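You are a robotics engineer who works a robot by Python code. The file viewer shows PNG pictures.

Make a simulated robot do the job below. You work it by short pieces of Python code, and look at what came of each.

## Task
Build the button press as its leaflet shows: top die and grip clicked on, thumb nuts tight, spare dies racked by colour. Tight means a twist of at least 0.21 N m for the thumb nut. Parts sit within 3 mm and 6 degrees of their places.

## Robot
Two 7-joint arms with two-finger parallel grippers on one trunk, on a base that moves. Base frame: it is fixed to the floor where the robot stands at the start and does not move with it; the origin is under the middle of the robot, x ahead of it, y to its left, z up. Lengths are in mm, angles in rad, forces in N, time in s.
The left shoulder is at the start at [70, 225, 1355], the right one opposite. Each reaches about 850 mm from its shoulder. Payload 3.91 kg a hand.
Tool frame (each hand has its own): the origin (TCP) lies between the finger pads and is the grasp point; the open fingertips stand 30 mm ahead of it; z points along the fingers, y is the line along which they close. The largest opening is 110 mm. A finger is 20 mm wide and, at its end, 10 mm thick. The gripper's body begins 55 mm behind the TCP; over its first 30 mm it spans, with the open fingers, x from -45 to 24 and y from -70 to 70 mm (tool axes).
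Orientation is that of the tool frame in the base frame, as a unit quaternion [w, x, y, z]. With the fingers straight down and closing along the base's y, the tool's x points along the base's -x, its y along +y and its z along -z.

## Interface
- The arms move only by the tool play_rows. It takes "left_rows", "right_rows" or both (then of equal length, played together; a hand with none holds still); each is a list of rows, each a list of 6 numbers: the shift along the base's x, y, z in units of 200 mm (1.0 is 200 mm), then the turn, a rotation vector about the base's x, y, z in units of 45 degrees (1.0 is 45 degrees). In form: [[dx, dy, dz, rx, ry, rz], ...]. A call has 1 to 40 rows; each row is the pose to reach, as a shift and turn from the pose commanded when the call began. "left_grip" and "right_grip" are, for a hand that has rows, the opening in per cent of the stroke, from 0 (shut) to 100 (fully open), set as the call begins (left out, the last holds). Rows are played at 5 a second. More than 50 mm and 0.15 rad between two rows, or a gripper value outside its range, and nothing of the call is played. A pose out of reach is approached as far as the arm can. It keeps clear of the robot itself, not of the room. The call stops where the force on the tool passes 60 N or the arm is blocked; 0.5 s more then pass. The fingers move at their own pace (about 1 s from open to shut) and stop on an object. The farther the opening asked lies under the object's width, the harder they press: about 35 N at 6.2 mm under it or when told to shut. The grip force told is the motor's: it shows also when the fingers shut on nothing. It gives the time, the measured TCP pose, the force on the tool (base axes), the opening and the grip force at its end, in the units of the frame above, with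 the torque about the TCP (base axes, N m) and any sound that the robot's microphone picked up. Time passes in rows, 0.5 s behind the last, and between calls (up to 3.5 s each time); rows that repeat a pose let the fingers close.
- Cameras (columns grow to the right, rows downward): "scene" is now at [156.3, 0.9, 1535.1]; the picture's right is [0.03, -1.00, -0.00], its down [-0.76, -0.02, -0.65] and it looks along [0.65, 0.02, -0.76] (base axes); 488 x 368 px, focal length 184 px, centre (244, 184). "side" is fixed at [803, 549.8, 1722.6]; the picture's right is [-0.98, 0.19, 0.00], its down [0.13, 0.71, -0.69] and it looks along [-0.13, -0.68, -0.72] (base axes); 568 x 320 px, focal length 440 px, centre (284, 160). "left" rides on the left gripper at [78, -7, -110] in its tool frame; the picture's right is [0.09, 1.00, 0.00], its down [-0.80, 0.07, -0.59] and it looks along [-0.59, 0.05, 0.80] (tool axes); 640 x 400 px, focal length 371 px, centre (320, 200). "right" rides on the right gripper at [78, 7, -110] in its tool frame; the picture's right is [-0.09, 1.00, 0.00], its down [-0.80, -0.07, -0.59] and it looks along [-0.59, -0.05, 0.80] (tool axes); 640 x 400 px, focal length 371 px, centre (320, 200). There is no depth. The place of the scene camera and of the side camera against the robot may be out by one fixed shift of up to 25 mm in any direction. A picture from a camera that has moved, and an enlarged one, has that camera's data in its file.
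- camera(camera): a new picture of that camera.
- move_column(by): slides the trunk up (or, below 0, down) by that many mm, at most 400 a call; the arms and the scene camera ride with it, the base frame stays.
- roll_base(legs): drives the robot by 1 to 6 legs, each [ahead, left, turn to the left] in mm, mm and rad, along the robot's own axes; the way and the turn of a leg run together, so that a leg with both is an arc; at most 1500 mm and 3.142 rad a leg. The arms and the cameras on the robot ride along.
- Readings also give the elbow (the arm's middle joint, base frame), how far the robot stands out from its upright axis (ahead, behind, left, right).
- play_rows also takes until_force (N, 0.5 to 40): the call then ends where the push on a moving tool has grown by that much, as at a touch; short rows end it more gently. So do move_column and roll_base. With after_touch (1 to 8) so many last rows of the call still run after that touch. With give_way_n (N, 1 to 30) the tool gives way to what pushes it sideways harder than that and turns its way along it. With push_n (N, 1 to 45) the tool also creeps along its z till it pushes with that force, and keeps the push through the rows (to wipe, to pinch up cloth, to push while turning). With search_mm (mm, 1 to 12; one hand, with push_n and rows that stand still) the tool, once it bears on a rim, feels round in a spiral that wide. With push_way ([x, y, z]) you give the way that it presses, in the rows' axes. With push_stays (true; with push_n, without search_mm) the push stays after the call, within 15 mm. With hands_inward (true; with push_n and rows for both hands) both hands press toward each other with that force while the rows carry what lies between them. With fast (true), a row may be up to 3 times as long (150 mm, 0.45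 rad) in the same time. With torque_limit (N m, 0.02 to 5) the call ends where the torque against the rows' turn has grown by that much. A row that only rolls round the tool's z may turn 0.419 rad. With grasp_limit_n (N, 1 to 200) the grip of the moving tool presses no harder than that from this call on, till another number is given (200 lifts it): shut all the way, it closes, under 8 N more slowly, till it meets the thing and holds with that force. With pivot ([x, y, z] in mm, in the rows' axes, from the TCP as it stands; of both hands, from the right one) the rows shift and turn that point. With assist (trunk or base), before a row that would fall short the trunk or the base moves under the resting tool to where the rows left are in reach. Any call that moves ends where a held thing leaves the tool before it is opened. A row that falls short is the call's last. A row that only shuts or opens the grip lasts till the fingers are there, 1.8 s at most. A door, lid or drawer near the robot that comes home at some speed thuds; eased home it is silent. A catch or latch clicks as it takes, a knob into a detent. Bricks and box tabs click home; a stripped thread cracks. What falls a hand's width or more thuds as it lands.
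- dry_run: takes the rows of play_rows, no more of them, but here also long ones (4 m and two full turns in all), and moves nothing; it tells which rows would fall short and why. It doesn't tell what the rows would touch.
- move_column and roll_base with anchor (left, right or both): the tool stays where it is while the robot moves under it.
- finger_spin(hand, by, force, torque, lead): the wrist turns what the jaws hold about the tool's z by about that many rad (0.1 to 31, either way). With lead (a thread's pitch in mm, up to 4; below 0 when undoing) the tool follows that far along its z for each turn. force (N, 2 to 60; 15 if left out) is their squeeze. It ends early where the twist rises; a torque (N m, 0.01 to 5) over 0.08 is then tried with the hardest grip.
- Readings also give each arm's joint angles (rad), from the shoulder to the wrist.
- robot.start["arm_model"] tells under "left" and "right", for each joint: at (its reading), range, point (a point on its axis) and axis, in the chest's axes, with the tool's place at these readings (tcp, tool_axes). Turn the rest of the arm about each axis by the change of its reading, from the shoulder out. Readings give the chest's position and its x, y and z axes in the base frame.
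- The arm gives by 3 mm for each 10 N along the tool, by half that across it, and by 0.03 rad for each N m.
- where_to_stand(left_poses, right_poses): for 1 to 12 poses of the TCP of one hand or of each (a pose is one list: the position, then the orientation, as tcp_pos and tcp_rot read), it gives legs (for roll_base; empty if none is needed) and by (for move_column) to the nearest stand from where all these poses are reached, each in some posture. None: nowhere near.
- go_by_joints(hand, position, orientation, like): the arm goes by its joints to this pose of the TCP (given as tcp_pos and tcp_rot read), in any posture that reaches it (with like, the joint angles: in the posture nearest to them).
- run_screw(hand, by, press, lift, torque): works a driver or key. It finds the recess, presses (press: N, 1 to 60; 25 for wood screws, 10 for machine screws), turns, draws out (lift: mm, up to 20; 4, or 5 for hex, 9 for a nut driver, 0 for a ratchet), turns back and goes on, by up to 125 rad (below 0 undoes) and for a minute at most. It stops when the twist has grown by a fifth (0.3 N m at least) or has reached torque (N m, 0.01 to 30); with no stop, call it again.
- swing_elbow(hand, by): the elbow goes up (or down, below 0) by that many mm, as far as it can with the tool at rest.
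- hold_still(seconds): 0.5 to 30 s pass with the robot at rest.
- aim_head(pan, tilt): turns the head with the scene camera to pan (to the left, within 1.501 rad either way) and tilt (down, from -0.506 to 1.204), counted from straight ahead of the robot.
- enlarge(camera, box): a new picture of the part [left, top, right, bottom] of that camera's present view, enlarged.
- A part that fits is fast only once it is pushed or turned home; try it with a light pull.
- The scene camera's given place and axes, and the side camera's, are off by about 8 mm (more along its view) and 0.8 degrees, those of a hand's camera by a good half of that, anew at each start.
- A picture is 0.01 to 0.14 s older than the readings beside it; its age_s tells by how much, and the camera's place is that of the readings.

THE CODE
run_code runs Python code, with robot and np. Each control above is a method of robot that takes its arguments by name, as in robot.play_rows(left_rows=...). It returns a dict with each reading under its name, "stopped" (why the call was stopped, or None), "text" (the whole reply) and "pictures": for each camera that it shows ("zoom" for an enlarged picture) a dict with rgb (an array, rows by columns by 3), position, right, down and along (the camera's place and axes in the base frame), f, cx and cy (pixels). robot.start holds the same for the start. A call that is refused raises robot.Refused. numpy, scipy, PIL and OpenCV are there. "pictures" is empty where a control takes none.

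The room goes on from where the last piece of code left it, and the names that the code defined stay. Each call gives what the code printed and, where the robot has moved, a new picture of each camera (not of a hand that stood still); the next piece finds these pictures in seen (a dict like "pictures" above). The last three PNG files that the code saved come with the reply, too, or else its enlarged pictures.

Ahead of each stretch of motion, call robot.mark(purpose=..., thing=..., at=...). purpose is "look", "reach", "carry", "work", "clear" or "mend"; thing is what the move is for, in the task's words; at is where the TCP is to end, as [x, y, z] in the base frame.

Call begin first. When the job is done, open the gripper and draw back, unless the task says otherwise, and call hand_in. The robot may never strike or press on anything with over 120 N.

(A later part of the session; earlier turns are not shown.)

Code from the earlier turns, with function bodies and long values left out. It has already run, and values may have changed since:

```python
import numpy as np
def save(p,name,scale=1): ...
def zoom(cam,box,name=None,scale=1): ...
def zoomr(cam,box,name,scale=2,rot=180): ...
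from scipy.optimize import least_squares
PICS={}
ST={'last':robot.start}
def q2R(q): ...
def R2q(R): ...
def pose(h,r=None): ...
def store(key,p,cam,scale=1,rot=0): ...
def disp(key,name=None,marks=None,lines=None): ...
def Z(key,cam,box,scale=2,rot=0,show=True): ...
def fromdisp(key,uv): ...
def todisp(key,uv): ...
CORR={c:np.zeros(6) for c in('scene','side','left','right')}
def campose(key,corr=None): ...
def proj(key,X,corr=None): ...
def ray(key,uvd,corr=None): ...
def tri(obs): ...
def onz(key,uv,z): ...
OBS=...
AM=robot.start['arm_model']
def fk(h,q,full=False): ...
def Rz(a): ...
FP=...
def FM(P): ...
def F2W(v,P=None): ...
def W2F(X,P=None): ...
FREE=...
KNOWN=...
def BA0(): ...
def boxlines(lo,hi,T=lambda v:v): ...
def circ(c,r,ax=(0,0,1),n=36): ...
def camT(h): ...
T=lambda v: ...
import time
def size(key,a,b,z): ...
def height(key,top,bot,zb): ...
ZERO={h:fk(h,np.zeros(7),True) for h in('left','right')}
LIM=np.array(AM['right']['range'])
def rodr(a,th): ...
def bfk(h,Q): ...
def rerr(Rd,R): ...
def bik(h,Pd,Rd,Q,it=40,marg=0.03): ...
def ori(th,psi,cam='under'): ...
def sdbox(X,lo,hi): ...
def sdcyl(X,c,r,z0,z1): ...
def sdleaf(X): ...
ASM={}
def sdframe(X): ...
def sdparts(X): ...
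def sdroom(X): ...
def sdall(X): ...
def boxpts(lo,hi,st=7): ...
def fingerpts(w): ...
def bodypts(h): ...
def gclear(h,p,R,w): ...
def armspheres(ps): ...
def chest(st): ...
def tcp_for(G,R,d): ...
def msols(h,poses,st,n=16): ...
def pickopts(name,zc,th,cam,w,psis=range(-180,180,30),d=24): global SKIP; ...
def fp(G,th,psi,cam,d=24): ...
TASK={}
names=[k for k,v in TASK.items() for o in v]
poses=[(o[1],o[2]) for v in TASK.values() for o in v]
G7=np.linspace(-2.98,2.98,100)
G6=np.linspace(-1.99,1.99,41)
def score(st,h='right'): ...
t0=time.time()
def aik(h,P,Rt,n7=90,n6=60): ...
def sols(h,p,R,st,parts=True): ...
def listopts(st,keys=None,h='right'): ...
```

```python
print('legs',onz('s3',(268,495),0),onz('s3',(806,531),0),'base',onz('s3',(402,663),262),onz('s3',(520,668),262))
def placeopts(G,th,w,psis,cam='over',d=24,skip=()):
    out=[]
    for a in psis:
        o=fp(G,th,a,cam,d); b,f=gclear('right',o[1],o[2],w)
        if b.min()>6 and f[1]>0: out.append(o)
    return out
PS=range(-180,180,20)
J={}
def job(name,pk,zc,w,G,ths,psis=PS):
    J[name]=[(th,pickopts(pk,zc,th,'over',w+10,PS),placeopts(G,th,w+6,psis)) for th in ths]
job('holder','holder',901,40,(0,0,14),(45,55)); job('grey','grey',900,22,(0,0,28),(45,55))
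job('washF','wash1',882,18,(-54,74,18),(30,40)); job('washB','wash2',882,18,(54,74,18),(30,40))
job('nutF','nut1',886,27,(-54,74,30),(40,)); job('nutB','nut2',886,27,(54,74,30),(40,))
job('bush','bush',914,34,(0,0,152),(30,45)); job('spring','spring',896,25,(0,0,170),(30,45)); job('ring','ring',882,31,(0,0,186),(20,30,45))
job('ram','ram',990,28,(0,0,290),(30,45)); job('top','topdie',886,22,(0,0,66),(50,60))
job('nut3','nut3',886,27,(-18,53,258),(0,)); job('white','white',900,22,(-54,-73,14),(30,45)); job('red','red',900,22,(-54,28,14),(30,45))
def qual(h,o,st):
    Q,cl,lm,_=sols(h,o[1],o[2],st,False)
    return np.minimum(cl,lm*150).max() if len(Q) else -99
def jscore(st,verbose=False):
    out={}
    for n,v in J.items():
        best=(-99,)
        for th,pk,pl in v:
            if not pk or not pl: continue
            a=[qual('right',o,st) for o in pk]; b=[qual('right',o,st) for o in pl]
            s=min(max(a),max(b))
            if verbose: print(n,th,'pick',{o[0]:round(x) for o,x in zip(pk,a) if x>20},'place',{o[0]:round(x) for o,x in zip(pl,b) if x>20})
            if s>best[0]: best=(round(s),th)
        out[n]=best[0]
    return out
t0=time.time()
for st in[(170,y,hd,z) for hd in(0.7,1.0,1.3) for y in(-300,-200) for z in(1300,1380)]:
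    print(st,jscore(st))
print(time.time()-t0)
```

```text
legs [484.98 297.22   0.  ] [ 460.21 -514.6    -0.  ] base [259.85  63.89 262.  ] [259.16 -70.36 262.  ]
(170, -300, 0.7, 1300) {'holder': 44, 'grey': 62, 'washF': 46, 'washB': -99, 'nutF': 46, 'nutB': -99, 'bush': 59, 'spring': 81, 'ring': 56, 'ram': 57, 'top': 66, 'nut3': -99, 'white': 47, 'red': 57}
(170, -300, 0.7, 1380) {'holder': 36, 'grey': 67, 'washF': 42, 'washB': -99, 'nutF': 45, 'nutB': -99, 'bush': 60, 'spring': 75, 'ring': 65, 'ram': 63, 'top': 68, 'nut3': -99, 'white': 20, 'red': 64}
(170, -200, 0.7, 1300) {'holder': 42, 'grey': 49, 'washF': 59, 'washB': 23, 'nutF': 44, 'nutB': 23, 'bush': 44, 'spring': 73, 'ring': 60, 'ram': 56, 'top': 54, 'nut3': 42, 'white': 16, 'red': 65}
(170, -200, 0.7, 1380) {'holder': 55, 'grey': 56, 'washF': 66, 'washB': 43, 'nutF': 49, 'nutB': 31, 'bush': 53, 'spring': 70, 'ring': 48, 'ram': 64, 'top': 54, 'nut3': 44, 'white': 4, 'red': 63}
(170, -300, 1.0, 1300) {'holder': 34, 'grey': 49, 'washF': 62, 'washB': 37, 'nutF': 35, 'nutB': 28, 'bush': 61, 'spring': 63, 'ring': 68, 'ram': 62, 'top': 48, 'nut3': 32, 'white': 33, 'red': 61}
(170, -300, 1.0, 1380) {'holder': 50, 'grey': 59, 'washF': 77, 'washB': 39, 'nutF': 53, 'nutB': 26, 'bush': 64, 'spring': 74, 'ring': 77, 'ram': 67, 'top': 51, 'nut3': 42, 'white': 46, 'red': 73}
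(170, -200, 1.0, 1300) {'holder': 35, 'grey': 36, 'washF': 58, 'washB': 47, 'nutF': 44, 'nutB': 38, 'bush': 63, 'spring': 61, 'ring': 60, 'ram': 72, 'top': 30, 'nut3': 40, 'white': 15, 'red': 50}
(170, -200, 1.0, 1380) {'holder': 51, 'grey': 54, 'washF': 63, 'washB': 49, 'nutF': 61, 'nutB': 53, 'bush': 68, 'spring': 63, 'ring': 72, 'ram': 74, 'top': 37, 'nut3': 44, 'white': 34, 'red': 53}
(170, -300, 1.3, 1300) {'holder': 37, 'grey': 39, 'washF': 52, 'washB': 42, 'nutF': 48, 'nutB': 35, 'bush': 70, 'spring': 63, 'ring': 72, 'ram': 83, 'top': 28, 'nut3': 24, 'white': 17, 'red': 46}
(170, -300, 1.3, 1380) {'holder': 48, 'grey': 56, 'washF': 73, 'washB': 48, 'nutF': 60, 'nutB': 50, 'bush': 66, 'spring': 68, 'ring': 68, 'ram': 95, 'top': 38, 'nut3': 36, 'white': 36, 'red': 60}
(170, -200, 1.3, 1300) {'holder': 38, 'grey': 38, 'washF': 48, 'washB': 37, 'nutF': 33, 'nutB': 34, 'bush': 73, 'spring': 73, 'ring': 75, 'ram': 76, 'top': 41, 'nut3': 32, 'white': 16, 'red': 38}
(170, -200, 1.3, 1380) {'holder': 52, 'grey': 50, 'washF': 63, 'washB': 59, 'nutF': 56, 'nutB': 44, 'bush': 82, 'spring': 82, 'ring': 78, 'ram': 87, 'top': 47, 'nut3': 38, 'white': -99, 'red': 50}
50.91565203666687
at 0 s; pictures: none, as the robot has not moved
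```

```python
STA=(170,-270,1.1,1385)
print(jscore(STA,True))
for a in range(-60,61,20):
    print(a,[(h,c,round(qual(h,fp((-54,74,22),40,a,c),STA))) for h in('left','right') for c in('over','under')],'back',[round(qual('right',fp((54,74,22),40,180+a,'over'),s)) for s in(STA,(170,-100,1.1,1385),(170,0,1.1,1385),(170,100,1.1,1385),(170,0,1.4,1385))])
```

```text
holder 45 pick {0: 51} place {-180: 27, 0: 36, 20: 37, 40: 44, 60: 27, 140: 30, 160: 42}
holder 55 pick {-20: 64, 0: 47} place {-20: 28, 0: 37, 20: 28, 40: 42, 140: 30, 160: 27}
grey 45 pick {0: 78, 20: 74, 40: 68, 60: 50} place {-180: 27, 0: 33, 20: 33, 40: 44, 60: 32, 140: 36, 160: 50}
grey 55 pick {0: 61, 20: 61, 40: 56, 60: 43} place {-180: 23, 0: 31, 20: 21, 40: 44, 60: 23, 140: 35, 160: 37}
washF 30 pick {-100: 40, -80: 51, -60: 64, -40: 78, -20: 86, 0: 85, 20: 84, 40: 75, 60: 64, 80: 40, 100: 34} place {-40: 43, -20: 52, 0: 66, 20: 72, 40: 62}
washF 40 pick {-80: 42, -60: 55, -40: 71, -20: 80, 0: 69, 20: 67, 40: 62, 60: 44, 80: 30} place {-20: 49, 0: 63, 20: 66, 40: 73}
washB 30 pick {-180: 23, -140: 35, -120: 43, -100: 49, -80: 61, -60: 58, -40: 81, -20: 60, 0: 51, 20: 51, 40: 67, 60: 75, 80: 66, 100: 54, 120: 54, 140: 46, 160: 28} place {140: 45, 160: 46}
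washB 40 pick {-120: 23, -80: 48, -60: 61, -40: 63, -20: 36, 0: 23, 20: 26, 40: 29, 60: 58, 80: 31, 100: 32, 120: 21} place {140: 52}
nutF 40 pick {-60: 37, -20: 54, 0: 48, 20: 54, 60: 61, 80: 56, 120: 35} place {-40: 29, -20: 47, 0: 59, 20: 63, 40: 74}
nutB 40 pick {-120: 27, -100: 22, -80: 24, 80: 42, 100: 76} place {140: 52, 160: 38}
bush 30 pick {-180: 25, -160: 23, -100: 31, -80: 42, -60: 40, -40: 40, -20: 28, 0: 24, 20: 31, 40: 47, 60: 72, 80: 60, 100: 67, 120: 60, 140: 31, 160: 42} place {-180: 27, 40: 55, 60: 66, 80: 54, 100: 44, 120: 52, 140: 67, 160: 64}
bush 45 pick {-80: 32, -60: 31, -40: 23, 60: 34, 80: 74, 100: 65, 120: 53, 140: 44, 160: 23} place {-180: 23, 20: 23, 40: 44, 60: 54, 80: 39, 120: 34, 140: 61, 160: 62}
spring 30 pick {-180: 59, -160: 43, -140: 41, -120: 36, -100: 38, -80: 40, -60: 45, 40: 23, 60: 42, 80: 69, 100: 82, 120: 81, 140: 52, 160: 68} place {-180: 27, 20: 37, 40: 51, 60: 71, 80: 55, 100: 53, 120: 55, 140: 70, 160: 66}
spring 45 pick {-180: 38, -160: 22, -120: 20, -100: 32, -80: 23, -60: 30, 60: 44, 80: 46, 100: 35, 120: 37, 140: 52, 160: 48} place {-180: 22, 20: 22, 40: 38, 60: 56, 80: 43, 120: 46, 140: 63, 160: 62}
ring 20 pick {-180: 62, -160: 68, -140: 56, -120: 53, -100: 45, -80: 43, -60: 23, 60: 28, 80: 36, 100: 57, 120: 77, 140: 52, 160: 36} place {-180: 32, 0: 35, 20: 38, 40: 52, 60: 58, 80: 72, 100: 67, 120: 66, 140: 60, 160: 63}
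ring 30 pick {-180: 59, -160: 47, -140: 45, -120: 40, -100: 36, -80: 35, 80: 25, 100: 54, 120: 84, 140: 45, 160: 55} place {-180: 27, 0: 27, 20: 33, 40: 48, 60: 61, 80: 67, 100: 58, 120: 56, 140: 73, 160: 69}
ring 45 pick {-180: 37, -140: 21, -120: 23, 140: 44, 160: 47} place {-180: 22, 20: 22, 40: 39, 60: 57, 80: 45, 100: 27, 120: 46, 140: 68, 160: 62}
ram 30 pick {-80: 26, -60: 52, -40: 48, -20: 61, 0: 63, 20: 62, 40: 65, 60: 66, 80: 41} place {-180: 22, 0: 22, 20: 30, 40: 39, 60: 47, 80: 65, 100: 70, 120: 70, 140: 66, 160: 56}
ram 45 pick {-60: 48, -40: 59, -20: 58, 0: 58, 20: 66, 40: 74, 60: 73, 80: 47} place {-180: 21, 20: 24, 40: 31, 60: 43, 80: 44, 100: 58, 120: 65, 140: 78, 160: 72}
top 50 pick {-180: 34, 60: 37, 80: 35} place {-180: 28, 0: 22, 40: 49, 60: 42, 140: 44}
top 60 pick {-180: 22, 60: 21, 80: 31} place {-180: 31, 20: 22, 40: 50, 60: 37, 140: 44, 160: 50}
nut3 0 pick {-180: 40, -160: 40, -140: 41, -120: 44, -100: 44, -80: 44, -60: 44, -40: 44, -20: 44, 0: 44, 20: 44, 40: 44, 60: 44, 80: 44, 100: 44, 120: 44, 140: 44} place {-180: 40, -120: 42, -100: 44, -80: 40, -60: 37, -40: 38, -20: 41, 0: 44, 20: 41, 40: 38, 60: 39, 80: 41, 100: 44, 120: 42, 140: 39, 160: 38}
white 45 pick {80: 39} place {40: 44}
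red 30 pick {-80: 46, -60: 56, -40: 71, -20: 83, 0: 87, 20: 84, 40: 74, 60: 61, 80: 40} place {-40: 33, -20: 37, 0: 55, 20: 59, 40: 62}
red 45 pick {-80: 33, -60: 46, -40: 63, -20: 75, 0: 80, 20: 72, 40: 60, 60: 49} place {-40: 34, -20: 34, 0: 42, 20: 39, 40: 62, 60: 45}
{'holder': 44, 'grey': 50, 'washF': 73, 'washB': 52, 'nutF': 61, 'nutB': 52, 'bush': 67, 'spring': 71, 'ring': 73, 'ram': 74, 'top': 37, 'nut3': 44, 'white': 39, 'red': 62}
-60 [('left', 'over', -99), ('left', 'under', -99), ('right', 'over', -99), ('right', 'under', -99)] back [47, 56, 58, 62, 61]
-40 [('left', 'over', -99), ('left', 'under', -99), ('right', 'over', 20), ('right', 'under', 20)] back [54, 57, 52, 55, 97]
-20 [('left', 'over', 60), ('left', 'under', 59), ('right', 'over', 48), ('right', 'under', 46)] back [32, 42, 18, 27, 52]
0 [('left', 'over', 80), ('left', 'under', 80), ('right', 'over', 62), ('right', 'under', 63)] back [-99, 36, 40, 49, 44]
20 [('left', 'over', 82), ('left', 'under', 81), ('right', 'over', 66), ('right', 'under', 68)] back [-99, 2, 41, 39, 47]
40 [('left', 'over', 71), ('left', 'under', 71), ('right', 'over', 73), ('right', 'under', 66)] back [-99, -99, 24, 30, 29]
60 [('left', 'over', 51), ('left', 'under', 51), ('right', 'over', 52), ('right', 'under', 64)] back [-99, -99, 26, 42, 37]
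at 0 s; pictures: none, as the robot has not moved
```

```python
LOG=[]
def do(name,**kw):
    r=getattr(robot,name)(**kw)
    if 'right_tcp_pos' in r or 'left_tcp_pos' in r:
        m=dict(ST['last']); m.update(r); ST['last']=m; LOG.append((name,kw,{k:v for k,v in r.items() if k!='pictures'}))
    return r
robot.mark(purpose='reach',thing='die holder in the parts tray',at=[640,-66,1215])
r=do('move_column',by=30); print(r['text'])
th=1.1+0.003; d=Rz(-th/2+0.003)@np.array([168-2.1,-270+0.3,0])*(th/2)/np.sin(th/2)
r=do('roll_base',legs=[[float(d[0]),float(d[1]),th]]); print(r['text'])
r=do('aim_head',pan=-0.8,tilt=0.95); print(r['text'])
```

```text
t: 1.1
left_tcp_pos: [502.4, 31.3, 1293.3]
left_tcp_rot: [-0.001, 0.0, 1.0, 0.0]
left_ft_force: [0.3, -0.1, 0.2]
left_moment: [0.0, 0.01, -0.02]
left_gripper_width: 110.2
left_gripper_force: 0.1
left_joint angles: [2.21, 0.192, -1.916, 1.44, -1.461, 0.644, 2.744]
left_elbow: [311.4, 264.0, 1555.9]
right_tcp_pos: [394.0, -326.3, 1214.3]
right_tcp_rot: [-0.001, 0.0, 1.0, 0.001]
right_ft_force: [-0.1, 0.0, -0.6]
right_moment: [0.03, -0.01, -0.01]
right_gripper_width: 110.0
right_gripper_force: 0.0
right_joint angles: [-0.339, 2.14, 0.419, 2.135, -1.281, 0.456, 2.419]
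right_elbow: [144.0, -470.6, 1534.6]
trunk travel left (down, up): [-880.0, 60.0]
robot x, y, heading: [2.1, -0.3, -0.003]
stands out: [553.0, 265.0, 334.0, 557.0]
chest position: [4.8, -2.4, 1383.8]
chest axes: [[1.0, 0.0, -0.0041], [0.0, 1.0, 0.0015], [0.0041, -0.0015, 1.0]]
head pan, tilt: [0.031, 0.864]
t: 4.1
left_tcp_pos: [357.4, 200.7, 1293.8]
left_tcp_rot: [-0.001, -0.53, 0.848, 0.0]
left_ft_force: [0.0, 0.1, -0.4]
left_moment: [0.01, -0.02, -0.02]
left_gripper_width: 110.2
left_gripper_force: 0.0
left_joint angles: [2.211, 0.195, -1.915, 1.445, -1.461, 0.644, 2.744]
left_elbow: [63.6, 133.3, 1556.0]
right_tcp_pos: [632.8, -52.8, 1214.3]
right_tcp_rot: [-0.002, -0.531, 0.847, 0.0]
right_ft_force: [0.5, 1.0, 0.4]
right_moment: [-0.03, -0.03, 0.03]
right_gripper_width: 110.0
right_gripper_force: 0.1
right_joint angles: [-0.339, 2.142, 0.422, 2.138, -1.281, 0.457, 2.423]
right_elbow: [654.6, -343.4, 1538.6]
trunk travel left (down, up): [-880.0, 60.0]
robot x, y, heading: [166.2, -263.3, 1.125]
stands out: [553.0, 265.0, 334.0, 558.0]
chest position: [172.8, -260.0, 1386.0]
chest axes: [[0.436, 0.8999, -0.0045], [-0.8999, 0.436, 0.0025], [0.0042, 0.0029, 1.0]]
head pan, tilt: [0.031, 0.864]
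t: 5.7
left_tcp_pos: [355.9, 199.9, 1292.9]
left_tcp_rot: [-0.001, -0.532, 0.847, 0.0]
left_ft_force: [-0.3, -0.2, -0.4]
left_moment: [0.0, 0.01, -0.03]
left_gripper_width: 110.2
left_gripper_force: 0.1
left_joint angles: [2.211, 0.192, -1.915, 1.442, -1.463, 0.644, 2.745]
left_elbow: [63.6, 133.3, 1556.0]
right_tcp_pos: [632.8, -53.4, 1215.4]
right_tcp_rot: [-0.001, -0.531, 0.847, 0.0]
right_ft_force: [-0.4, 0.7, 0.7]
right_moment: [0.01, -0.03, 0.0]
right_gripper_width: 110.0
right_gripper_force: 0.1
right_joint angles: [-0.337, 2.14, 0.421, 2.136, -1.283, 0.456, 2.419]
right_elbow: [656.0, -340.9, 1538.0]
trunk travel left (down, up): [-880.0, 60.0]
robot x, y, heading: [166.0, -263.1, 1.125]
stands out: [552.0, 265.0, 334.0, 557.0]
chest position: [170.1, -260.8, 1384.1]
chest axes: [[0.4353, 0.9003, -0.0039], [-0.9003, 0.4354, 0.0015], [0.003, 0.0028, 1.0]]
head pan, tilt: [-0.798, 0.951]
at 6 s; pictures: scene, right, left, side
```

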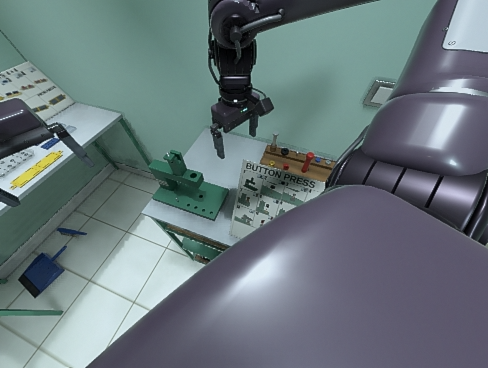

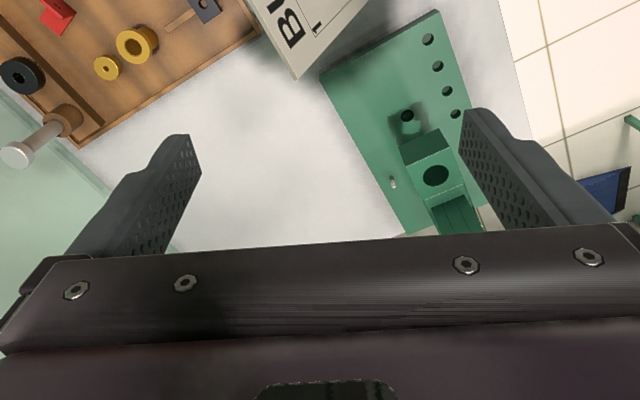

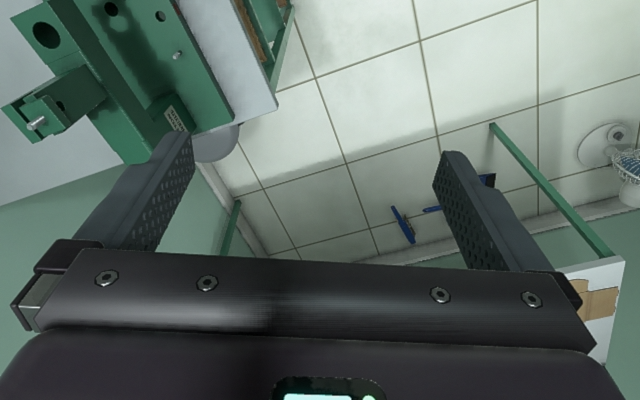

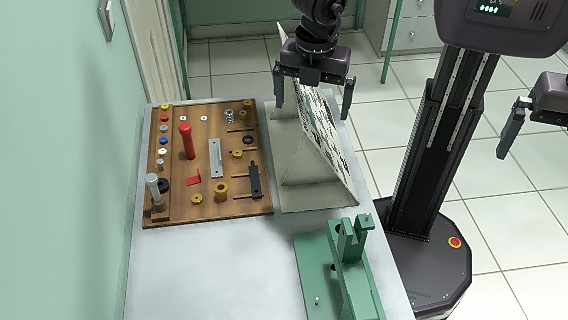

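```python
Z('r3','right',[305,0,505,240],3.0,180)
Z('l3','left',[0,0,245,170],2.4,180)
Z('r4','right',[0,0,310,180],2.4,180)
for k,h in(('r3','right'),('l3','left')):
    p,R=pose(h); d=PICS[k]; print(h,d['position'],(np.array(d['position'])-p)@R, np.round(np.array([d['right'],d['down'],d['along']])@R,4).tolist())
for k,h in(('r2','right'),('l2','left')):
    d=PICS[k]; p,R=d['tcp']; print(h,d['position'],(np.array(d['position'])-p)@R, np.round(np.array([d['right'],d['down'],d['along']])@R,4).tolist())
print(seen['right']['position'],seen['left']['position'],seen['scene']['position'])
for k in('r3','l3'): disp(k,marks=[F2W(v) for v in FM(FP).values()])
```

```text
right [ 593.  -121.2 1324.8] [  78.55    6.4  -109.26] [[-0.0856, 0.9964, -0.0008], [-0.8016, -0.0694, -0.5939], [-0.5919, -0.0502, 0.8044]]
left [ 329.3  128.4 1404.2] [  76.15   -6.97 -111.18] [[0.0858, 0.9964, -0.0008], [-0.8013, 0.0687, -0.5943], [-0.5921, 0.0516, 0.8042]]
right [ 316.  -322.9 1295.3] [  78.7     4.02 -109.99] [[-0.0882, 0.9961, 0.0013], [-0.8017, -0.0702, -0.5935], [-0.5911, -0.0534, 0.8048]]
left [ 424.9   25.9 1372.4] [  77.1   -5.  -108.6] [[0.0895, 0.996, -0.0008], [-0.8009, 0.0715, -0.5946], [-0.5921, 0.0539, 0.8041]]
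[ 593.  -121.2 1324.8] [ 329.3  128.4 1404.2] [ 281.4 -185.8 1556.8]
at 6 s; pictures: r4.png, r3.png, l3.png
```

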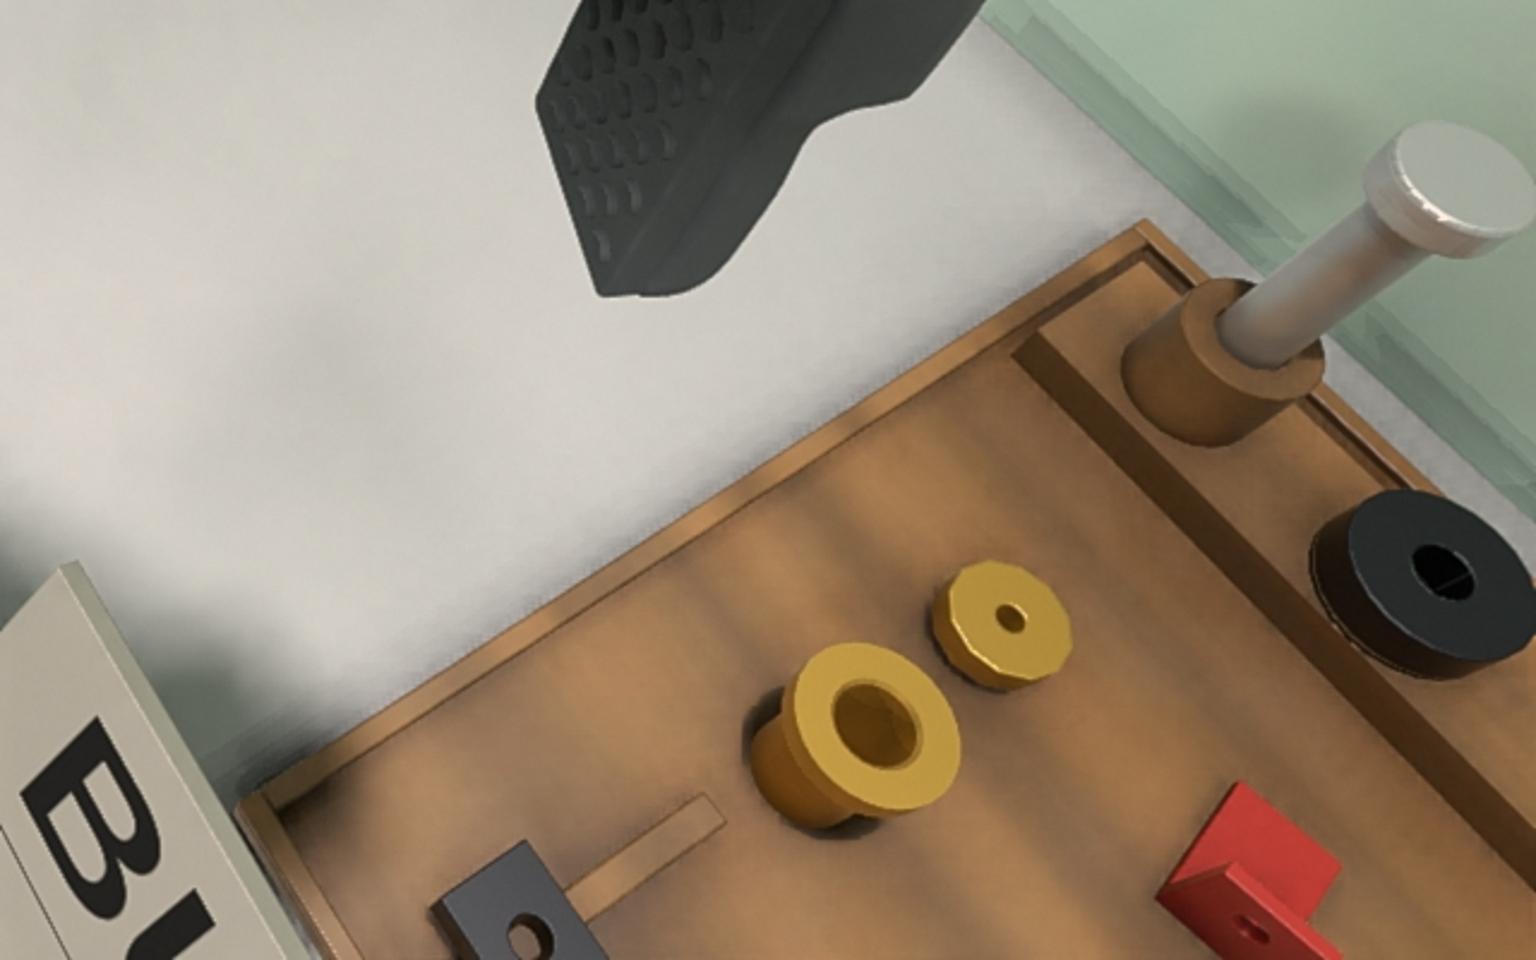

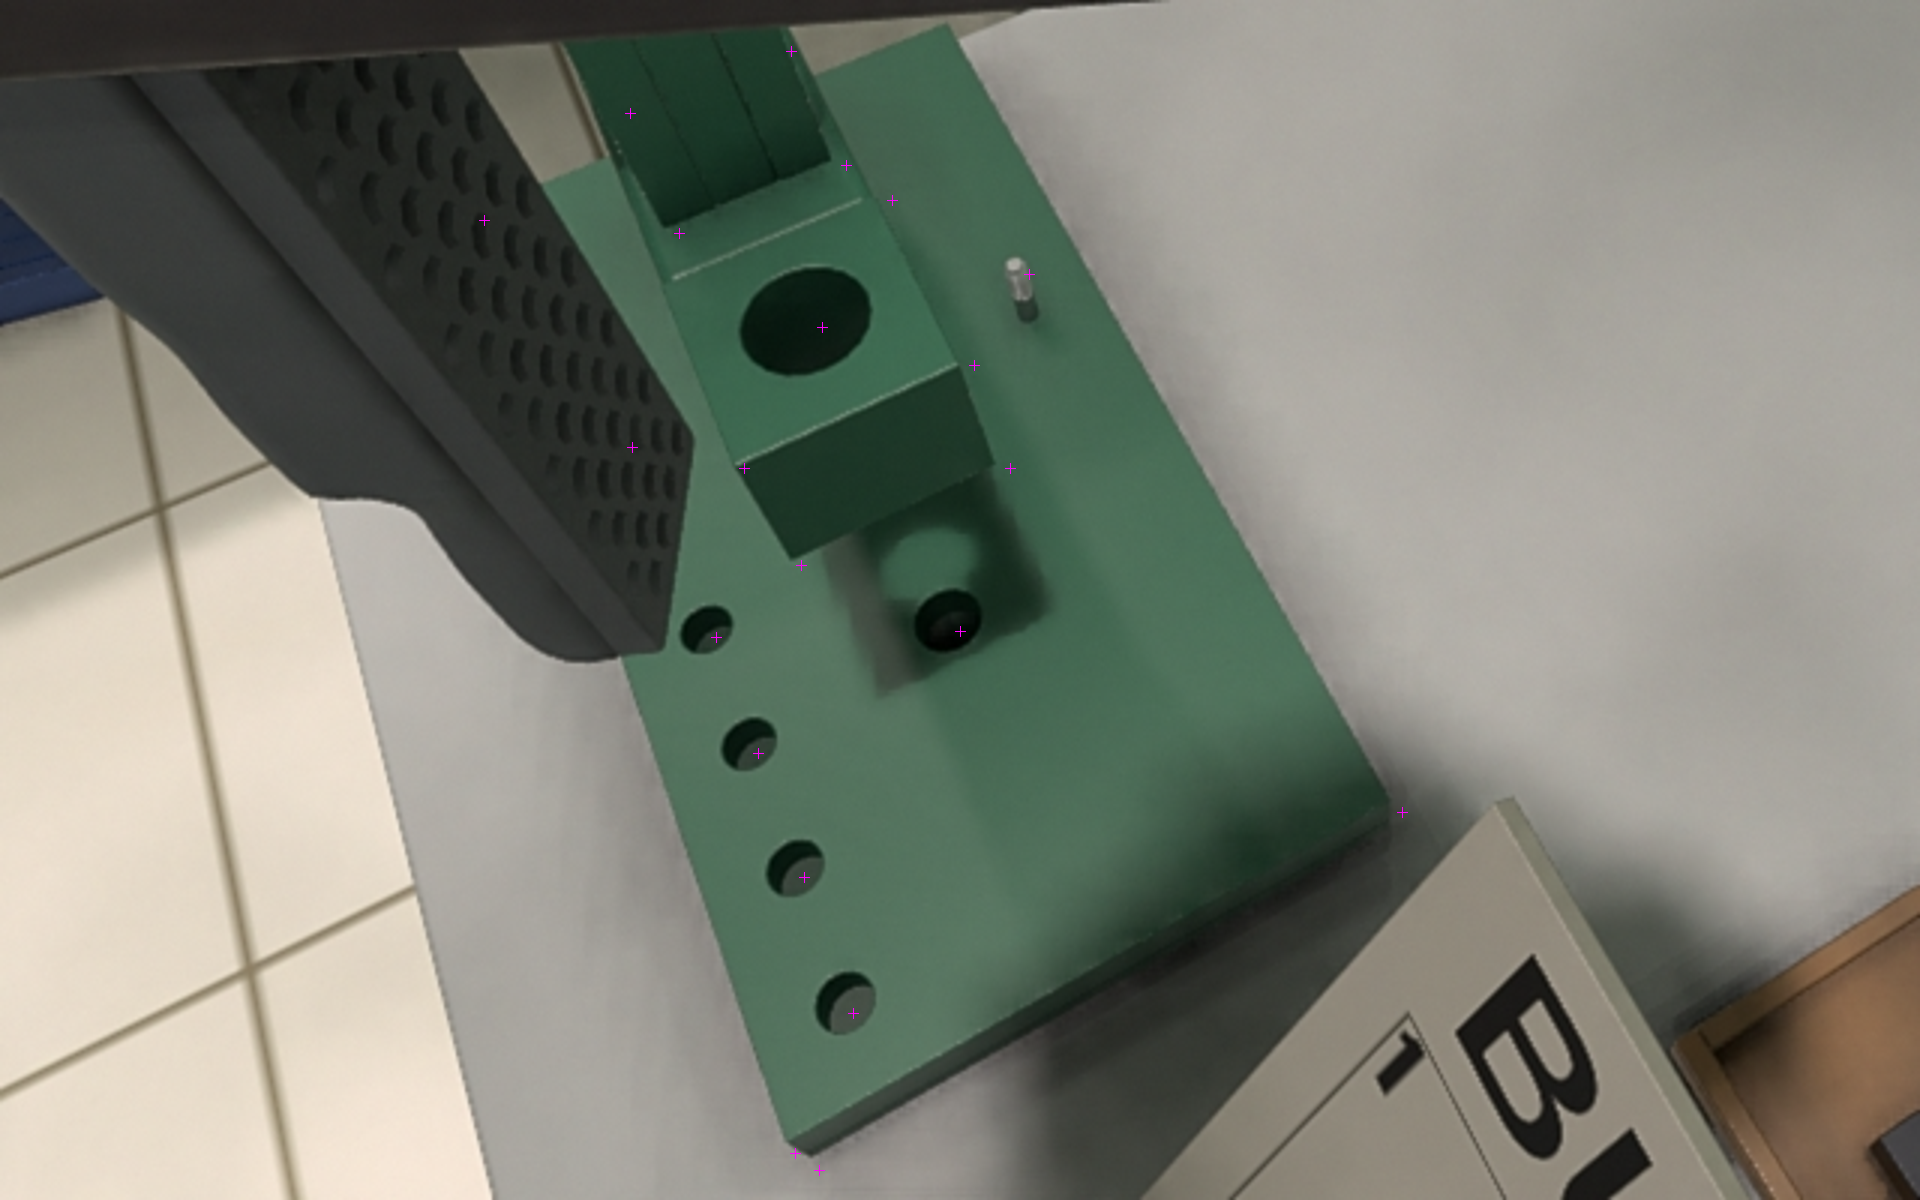

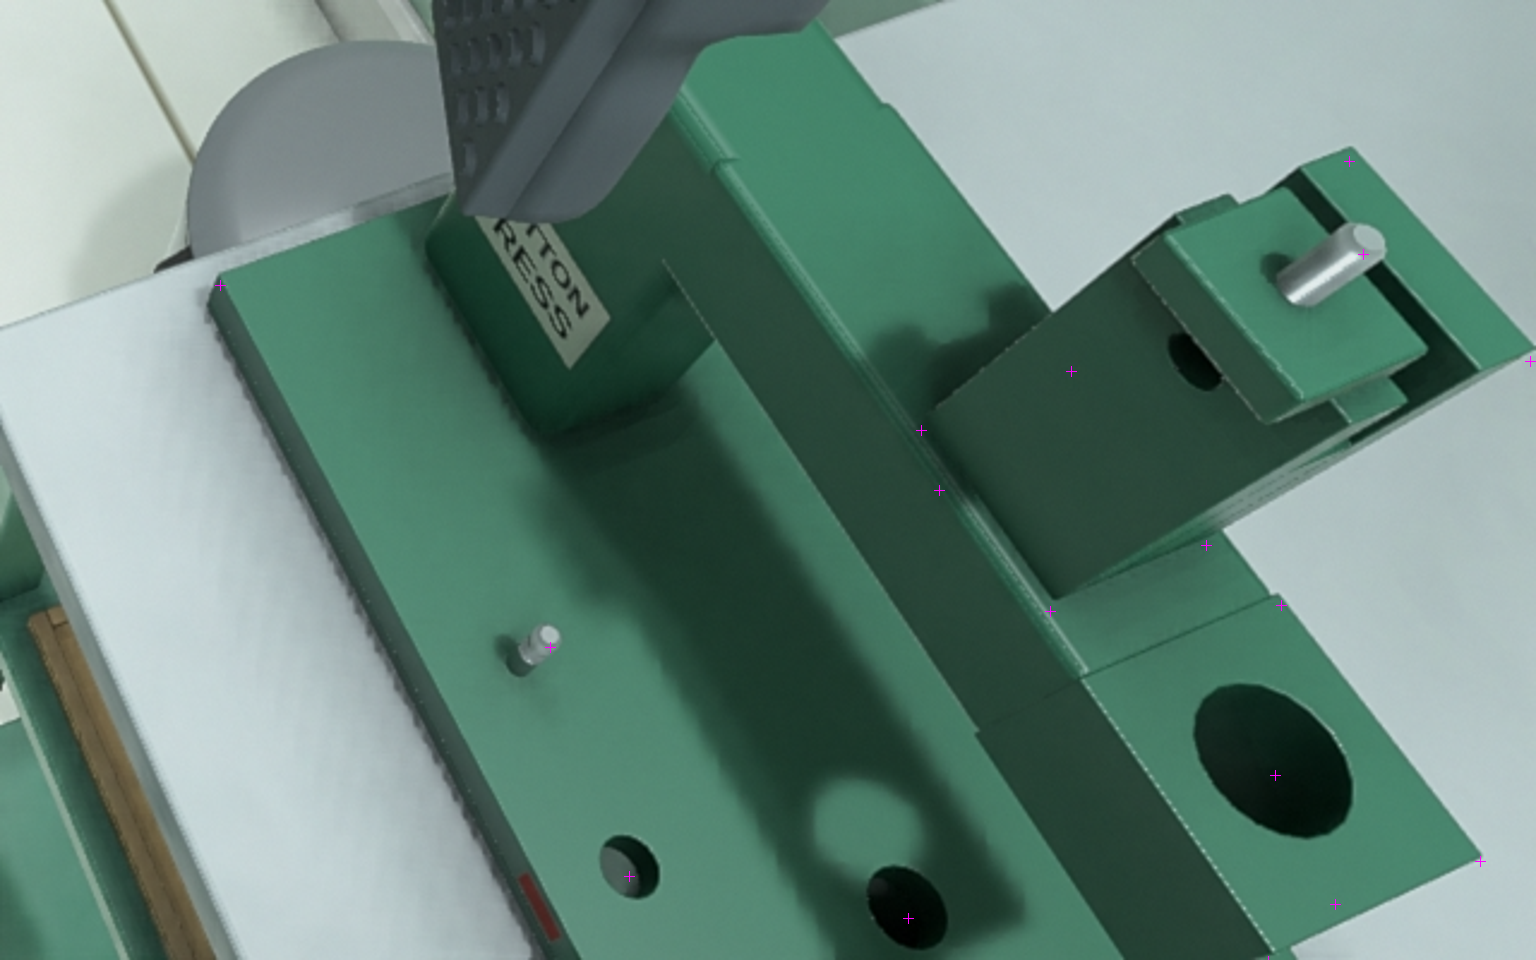

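```python
NUIS={}
for k,d in PICS.items(): d['stop']=(d['cam'],0 if (d['cam']=='side' or k not in('r3','l3','r4')) else len(LOG))
def store(key,p,cam,scale=1,rot=0):
    d=dict(p); d['cam']=cam; d['scale']=scale; d['rot']=rot; d['stop']=(cam,0 if cam=='side' else len(LOG))
    if cam in('left','right'): d['tcp']=pose(cam); d['width']=ST['last'][cam+'_gripper_width']; d['cmd']=CMD.get(cam)
    PICS[key]=d; return d
CMD={}
def rv(v):
    th=np.sqrt(v[0]**2+v[1]**2+v[2]**2)
    if th<1e-12: return np.eye(3)
    K=np.array([[0,-v[2],v[1]],[v[2],0,-v[0]],[-v[1],v[0],0]])/th
    return np.eye(3)+np.sin(th)*K+(1-np.cos(th))*K@K
def Rz(a): c,s=np.cos(a),np.sin(a); return np.array([[c,-s,0],[s,c,0],[0,0,1.]])
def campose(key,corr=None):
    d=PICS[key]
    if '_R' not in d:
        U,_,Vt=np.linalg.svd(np.array([d['right'],d['down'],d['along']],float).T); d['_R']=U@Vt
    C=corr or CORR; c=C[d['cam']]+C.get(d['stop'],CORR.get(d['stop'],0)); R=d['_R']
    return np.array(d['position'],float)+R@c[:3], R@rv(c[3:])
def add(D,k,**kw):
    for n,uv in kw.items(): D.setdefault(n,[]).append((k,uv))
add(OBS,'r3',baseFR=(787,1138),baseFRlow=(810,1156),baseBR=(1391,801),baseBL=(948,24),hole=(948,620),armhole=(805.5,321),armFR=(736,465),armBR=(959,365),armFRlow=(792,560),armBRlow=(995,464),rack0=(706.5,629.5),rack1=(749,744),rack2=(795.5,868),rack3=(846,1003),studB=(1016,264),towFR=(664,227),towBR=(831,160))
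add(OBS,'l3',baseFL=(220,274),hole=(907,907.5),armhole=(1273,760),armBR=(1482,854),armBL=(1277,594),armFR=(1274,950),rack0=(629.5,866.5),studF=(547,635),studT=(1368,239),forkBL=(1351,147),towFR=(1056,600),towFL=(931,411))
add(FREE,'l3',capFL=(1164,235),capFR=(1304,400),capBR=(1428,347),capBL=(1289,186))
add(FREE,'r4',nut1=(1011,618),bush=(877,724),holdertop=(1443,572),ramtop=(1466,179),trayFL=(237,803))
FREE['leafTL']=[('s1',(161,550)),('D',(910,393)),('l1',(340,349)),('r4',(63,567)),('r3',(1497,802))]
FREE['trayBL']=[('r4',(1145,218)),('d1',(21,750))]; FREE['leverhole']=[('r4',(531,938)),('d1',(1266,361))]
FREE['keepA']=[('r4',(1239,782)),('d1',(510,298))]; FREE['keepB']=[('r4',(1341,865)),('d1',(488,228))]; FREE['keepC']=[('r4',(1157,897)),('d1',(668,268))]; FREE['keepD']=[('r4',(1223,873)),('d1',(652,184))]
FREE['rackTF']=[('r4',(1037,330)),('d1',(311,646))]; FREE['rackBF']=[('r4',(1013,355)),('d1',(326,685))]
_FM=FM
def FM(P):
    m=_FM(P); m['baseBL']=(P['hw'],P['bL'],0); return m
def sigs(c):
    if isinstance(c,tuple): return np.array([1.]*3+[.002]*3)*(2 if c[0]=='scene' else 1)
    return np.array([15]*3+[.012]*3) if c in('scene','side') else np.array([4]*3+[.008]*3)
def BA0(knownsig=1.5):
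    keys=list(FP); used={k for D in(OBS,FREE) for o in D.values() for k,_ in o}
    cams=['scene','side','left','right']+sorted({PICS[k]['stop'] for k in used if PICS[k]['cam']!='side'}); fk_=list(FREE)
    x0=np.concatenate([[FP[k] for k in keys]]+[CORR.get(c,np.zeros(6)) for c in cams]+[tri(FREE[k])[0] for k in fk_])
    def unp(x):
        P=dict(zip(keys,x)); n=len(keys); C={c:x[n+6*i:n+6*i+6] for i,c in enumerate(cams)}; n+=6*len(cams)
        return P,C,{k:x[n+3*i:n+3*i+3] for i,k in enumerate(fk_)}
    def e(k,uv,X,C,sig=0.25):
        d=PICS[k]; dist=np.linalg.norm(X-d['position']); s=np.hypot(1.5/d['scale'],sig*d['f']/dist)
        return (proj(k,X,C)-fromdisp(k,uv))/s
    def res(x,v=False):
        P,C,X=unp(x); m=FM(P); r=[]
        for n,o in OBS.items():
            for k,uv in o:
                r.append(e(k,uv,F2W(m[n],P),C))
                if v and abs(r[-1]).max()>2: print(n,k,r[-1])
        for n,o in FREE.items():
            for k,uv in o:
                r.append(e(k,uv,X[n],C,0.4))
                if v and abs(r[-1]).max()>2: print(n,k,r[-1])
        for k,uv,W in KNOWN:
            r.append(e(k,uv,W,C,knownsig))
            if v and abs(r[-1]).max()>1.2: print('known',k,r[-1])
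        for c in cams: r.append(C[c]/sigs(c))
        r.append((x[:len(keys)]-x0[:len(keys)])/100)
        return np.concatenate(r)
    s=least_squares(res,x0,loss='soft_l1',x_scale='jac',max_nfev=25); res(s.x,True); return unp(s.x)
P,C,X=BA0(); FP.update(P); CORR.update(C); XF=X
print({k:round(float(v),4 if k=='yaw' else 1) for k,v in FP.items()})
for c in C: print(c,C[c][:3],np.degrees(C[c][3:]))
for k in X: print(k,X[k],W2F(X[k]) if 'cap' in k else '')
```

```text
armhole l3 [-2.23 -1.49]
armBR r3 [-0.25  2.19]
armBR l3 [-0.18  2.79]
armFR r3 [2.7  0.34]
armFR l3 [2.02 0.64]
armBL l0 [-1.06  2.01]
armBL l3 [-3.54  0.35]
towBR s0 [0.26 2.14]
towFL l3 [ 4.05 -2.97]
known l2 [-0.22  1.38]
{'x0': 599.8, 'y0': 102.9, 'z0': 886.8, 'yaw': -0.0281, 'hw': 73.8, 'bR': -93.1, 'bL': 187.7, 'ht': 139.8, 'hb': 99.9, 'aw': 22.0, 'ra': -53.6, 'rb0': 28.2, 'rdb': 33.6, 'sa': 53.8, 'sb': 74.6, 'sh': 24.7, 'fw': 17.0, 'fb0': 35.0, 'fb1': 70.3, 'fh': 225.2, 'ta': -17.8, 'tb': 52.8, 'th': 251.8, 'bt': 19.8}
scene [ 2.36 14.92 16.77] [ 0.05  0.24 -0.  ]
side [ 6.55  6.83 16.08] [-0.22  0.08 -0.8 ]
left [-0.4  -3.67 -8.72] [ 0.09 -0.12  0.4 ]
right [-0.12  4.96  4.36] [ 0.17 -0.07  0.31]
('left', 0) [-0.15  0.59 -0.8 ] [-0.05 -0.    0.04]
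('left', 3) [ 0.12 -0.92  0.43] [ 0.06 -0.   -0.02]
('right', 0) [ 0.61 -0.13  0.4 ] [-0.06  0.06 -0.01]
('right', 3) [-0.62  0.34 -0.19] [ 0.07 -0.07  0.03]
('scene', 0) [0.04 0.19 0.2 ] [ 0.01  0.03 -0.  ]
ramtop [ 958.05 -115.09  994.08] 
holdertop [ 957.13 -174.38  903.9 ] 
yellow [ 948.62 -469.6   901.17] 
red [ 949.54 -423.93  901.32] 
grey [ 951.43 -378.68  900.89] 
blue [ 952.36 -333.07  900.96] 
pintop [ 955.28 -234.16  919.2 ] 
leafTL [ 640.58  -65.95 1125.67] 
leafTR [ 621.81 -481.74 1126.25] 
leafFL [492.11 -61.48 869.64] 
leafFR [ 470.76 -473.4   872.72] 
nut1 [ 875.46 -131.05  887.08] 
washer1 [ 901.99 -436.51  878.07] 
trayFL [699.98 -68.72 873.95] 
bush [ 815.34 -130.34  915.06] 
capFR [ 571.37  142.87 1121.73] [-29.54  39.17 234.98]
capFL [ 572.41  169.82 1121.54] [-29.26  66.13 234.79]
capBL [ 595.24  169.21 1121.7 ] [ -6.43  66.16 234.95]
capBR [ 594.34  142.34 1121.55] [ -6.57  39.28 234.8 ]
bscr1 [219.83 -67.28 268.6 ] 
bscr2 [ 158.18 -164.98  268.81] 
tabFR [ 443.41 -517.41  863.93] 
trayBL [1001.63  -76.9   875.4 ] 
leverhole [ 732.92 -123.86  891.72] 
keepA [ 897.54 -183.37  876.08] 
keepB [ 902.18 -206.23  875.42] 
keepC [ 862.68 -189.59  873.22] 
keepD [ 862.08 -189.25  901.7 ] 
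rackTF [940.18 -84.89 886.91] 
rackBF [939.83 -85.34 872.63]
at 6 s; pictures: none, as the robot has not moved
```

```python
def stand():
    r=ST['last']; x,y,hd=r['robot x, y, heading']; return (x,y,hd,r['chest position'][2])
STA=stand(); print(STA)
def joints(h): return np.array(ST['last'][h+'_joint angles'])
for h in('left','right'):
    c,Rc=chest(STA); P,R=fk(h,joints(h)); print(h,Rc@P+c,pose(h)[0]); CMD[h]=pose(h)
def camtool(h):
    pc,Rc=camT(h); c=CORR[h]; return pc+Rc@c[:3],Rc@rv(c[3:])
res=[]
pc,Rc=camtool('left'); T=np.array([600,120,1010.])
for az in(-10,-20,-30,-40,-50):
  for el in(10,20,30,40):
    for D in(400,480):
      v=np.array([np.cos(np.radians(az))*np.cos(np.radians(el)),np.sin(np.radians(az))*np.cos(np.radians(el)),-np.sin(np.radians(el))])
      C=T-D*v; R=ori(90-el-22,az,'under'); p=C-R@pc
      Q,cl,lm,pw=sols('left',p,R,STA)
      if len(Q):
        i=np.argmax(np.minimum(cl,150*lm)); res.append((az,el,D,p,Q[i],cl[i],lm[i]))
for r in res: print(r[:3],r[3],r[4],round(r[5]),round(r[6],2))
```

```text
(166.0, -263.1, 1.125, 1384.1)
left [ 348.65  198.29 1296.23] [ 355.9  199.9 1292.9]
right [ 626.48  -52.74 1218.77] [ 632.8  -53.4 1215.4]
(-10, 10, 400) [ 354.3   171.56 1091.59] [ 0.72  0.85 -1.    1.89 -0.72  0.02  0.91] 226 0.63
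(-10, 10, 480) [ 276.71  185.24 1105.48] [ 0.37  0.95 -0.54  1.98 -0.93  0.1   0.81] 237 0.53
(-10, 20, 400) [ 372.01  168.44 1133.93] [ 1.14  0.81 -1.28  1.92 -0.83 -0.03  1.21] 235 0.59
(-10, 20, 480) [ 297.97  181.49 1161.29] [ 1.02  1.04 -1.06  2.06 -0.94  0.08  1.18] 240 0.46
(-10, 30, 400) [ 396.68  164.09 1172.49] [ 1.71  0.65 -1.75  1.88 -0.79  0.1   1.56] 233 0.63
(-10, 30, 480) [ 328.45  176.12 1212.49] [ 1.73  0.89 -1.63  2.02 -0.92  0.19  1.51] 229 0.49
(-10, 40, 400) [ 427.58  158.64 1206.12] [ 2.01  0.38 -1.94  1.74 -0.8   0.3   1.78] 212 0.63
(-10, 40, 480) [ 367.23  169.28 1257.55] [ 2.2   0.56 -2.    1.89 -0.8   0.43  1.78] 201 0.57
(-20, 10, 400) [ 366.98  213.44 1091.59] [ 1.25  0.81 -1.6   1.64 -0.52  0.4   0.97] 266 0.87
(-20, 10, 480) [ 292.95  240.39 1105.48] [ 1.29  1.01 -1.6   1.69 -0.57  0.53  0.91] 284 0.82
(-20, 20, 400) [ 383.88  207.29 1133.93] [ 1.54  0.73 -1.75  1.7  -0.62  0.33  1.18] 263 0.81
(-20, 20, 480) [ 313.24  233.01 1161.29] [ 1.57  0.94 -1.7   1.78 -0.73  0.44  1.09] 275 0.74
(-20, 30, 400) [ 407.43  198.72 1172.49] [ 1.8   0.56 -1.89  1.67 -0.7   0.36  1.38] 247 0.67
(-20, 30, 480) [ 342.32  222.42 1212.49] [ 1.9   0.76 -1.89  1.77 -0.79  0.47  1.31] 255 0.67
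(-20, 40, 400) [ 436.91  187.99 1206.12] [ 1.97  0.34 -1.96  1.56 -0.81  0.46  1.51] 212 0.61
(-20, 40, 480) [ 379.32  208.95 1257.55] [ 2.12  0.51 -1.98  1.67 -0.86  0.57  1.47] 222 0.58
(-30, 10, 400) [ 386.75  252.49 1091.59] [ 1.38  0.61 -1.71  1.3  -0.6   0.7   0.84] 253 0.86
(-30, 10, 480) [ 318.52  291.88 1105.48] [ 1.45  0.74 -1.77  1.29 -0.65  0.84  0.76] 268 0.79
(-30, 20, 400) [ 402.32  243.5  1133.93] [ 1.57  0.56 -1.79  1.39 -0.7   0.6   0.97] 251 0.77
(-30, 20, 480) [ 337.22  281.08 1161.29] [ 1.68  0.71 -1.86  1.41 -0.74  0.74  0.91] 265 0.71
(-30, 30, 400) [ 424.02  230.97 1172.49] [ 1.76  0.44 -1.87  1.39 -0.79  0.58  1.11] 236 0.67
(-30, 30, 480) [ 364.02  265.61 1212.49] [ 1.88  0.58 -1.92  1.44 -0.85  0.7   1.04] 246 0.62
(-30, 40, 400) [ 451.19  215.28 1206.12] [ 1.94  0.24 -1.98  1.33 -0.85  0.64  1.24] 204 0.59
(-30, 40, 480) [ 398.12  245.92 1257.55] [ 2.07  0.37 -2.01  1.38 -0.9   0.75  1.18] 209 0.55
(-40, 10, 400) [ 413.    287.5  1091.59] [ 1.45  0.3  -1.87  0.8  -0.71  1.07  0.64] 222 0.7
(-40, 10, 480) [ 352.64  338.15 1105.48] [ 1.5   0.31 -2.    0.63 -0.79  1.29  0.5 ] 225 0.57
(-40, 20, 400) [ 426.77  275.95 1133.93] [ 1.62  0.31 -1.92  0.98 -0.75  0.93  0.77] 225 0.64
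(-40, 20, 480) [ 369.18  324.27 1161.29] [ 1.69  0.37 -2.01  0.9  -0.84  1.09  0.64] 231 0.56
(-40, 30, 400) [ 445.97  259.84 1172.49] [ 1.76  0.23 -1.95  1.03 -0.87  0.84  0.84] 214 0.6
(-40, 30, 480) [ 392.89  304.37 1212.49] [ 1.87  0.3  -2.06  1.01 -0.89  1.01  0.77] 217 0.51
(-40, 40, 400) [ 470.    239.67 1206.12] [ 1.91  0.07 -2.05  1.03 -0.89  0.86  0.97] 190 0.48
(-40, 40, 480) [ 423.05  279.06 1257.55] [ 2.01  0.15 -2.1   1.   -1.    0.99  0.84] 188 0.47
(-50, 20, 400) [ 456.48  303.66 1133.93] [ 1.55 -0.07 -2.29  0.36 -0.49  1.44  0.84] 191 0.28
(-50, 30, 400) [ 472.59  284.46 1172.49] [ 1.72 -0.11 -2.27  0.51 -0.78  1.3   0.71] 186 0.29
(-50, 30, 480) [ 428.06  337.54 1212.49] [ 1.41 -0.17  0.8   0.19 -0.75 -1.86 -1.13] 189 0.15
(-50, 40, 400) [ 492.76  260.43 1206.12] [ 1.87 -0.17 -2.31  0.65 -0.78  1.21  0.84] 173 0.24
(-50, 40, 480) [ 453.36  307.37 1257.55] [ 1.94 -0.13 -2.46  0.58 -0.71  1.41  0.84] 172 0.11
at 6 s; pictures: none, as the robot has not moved
```

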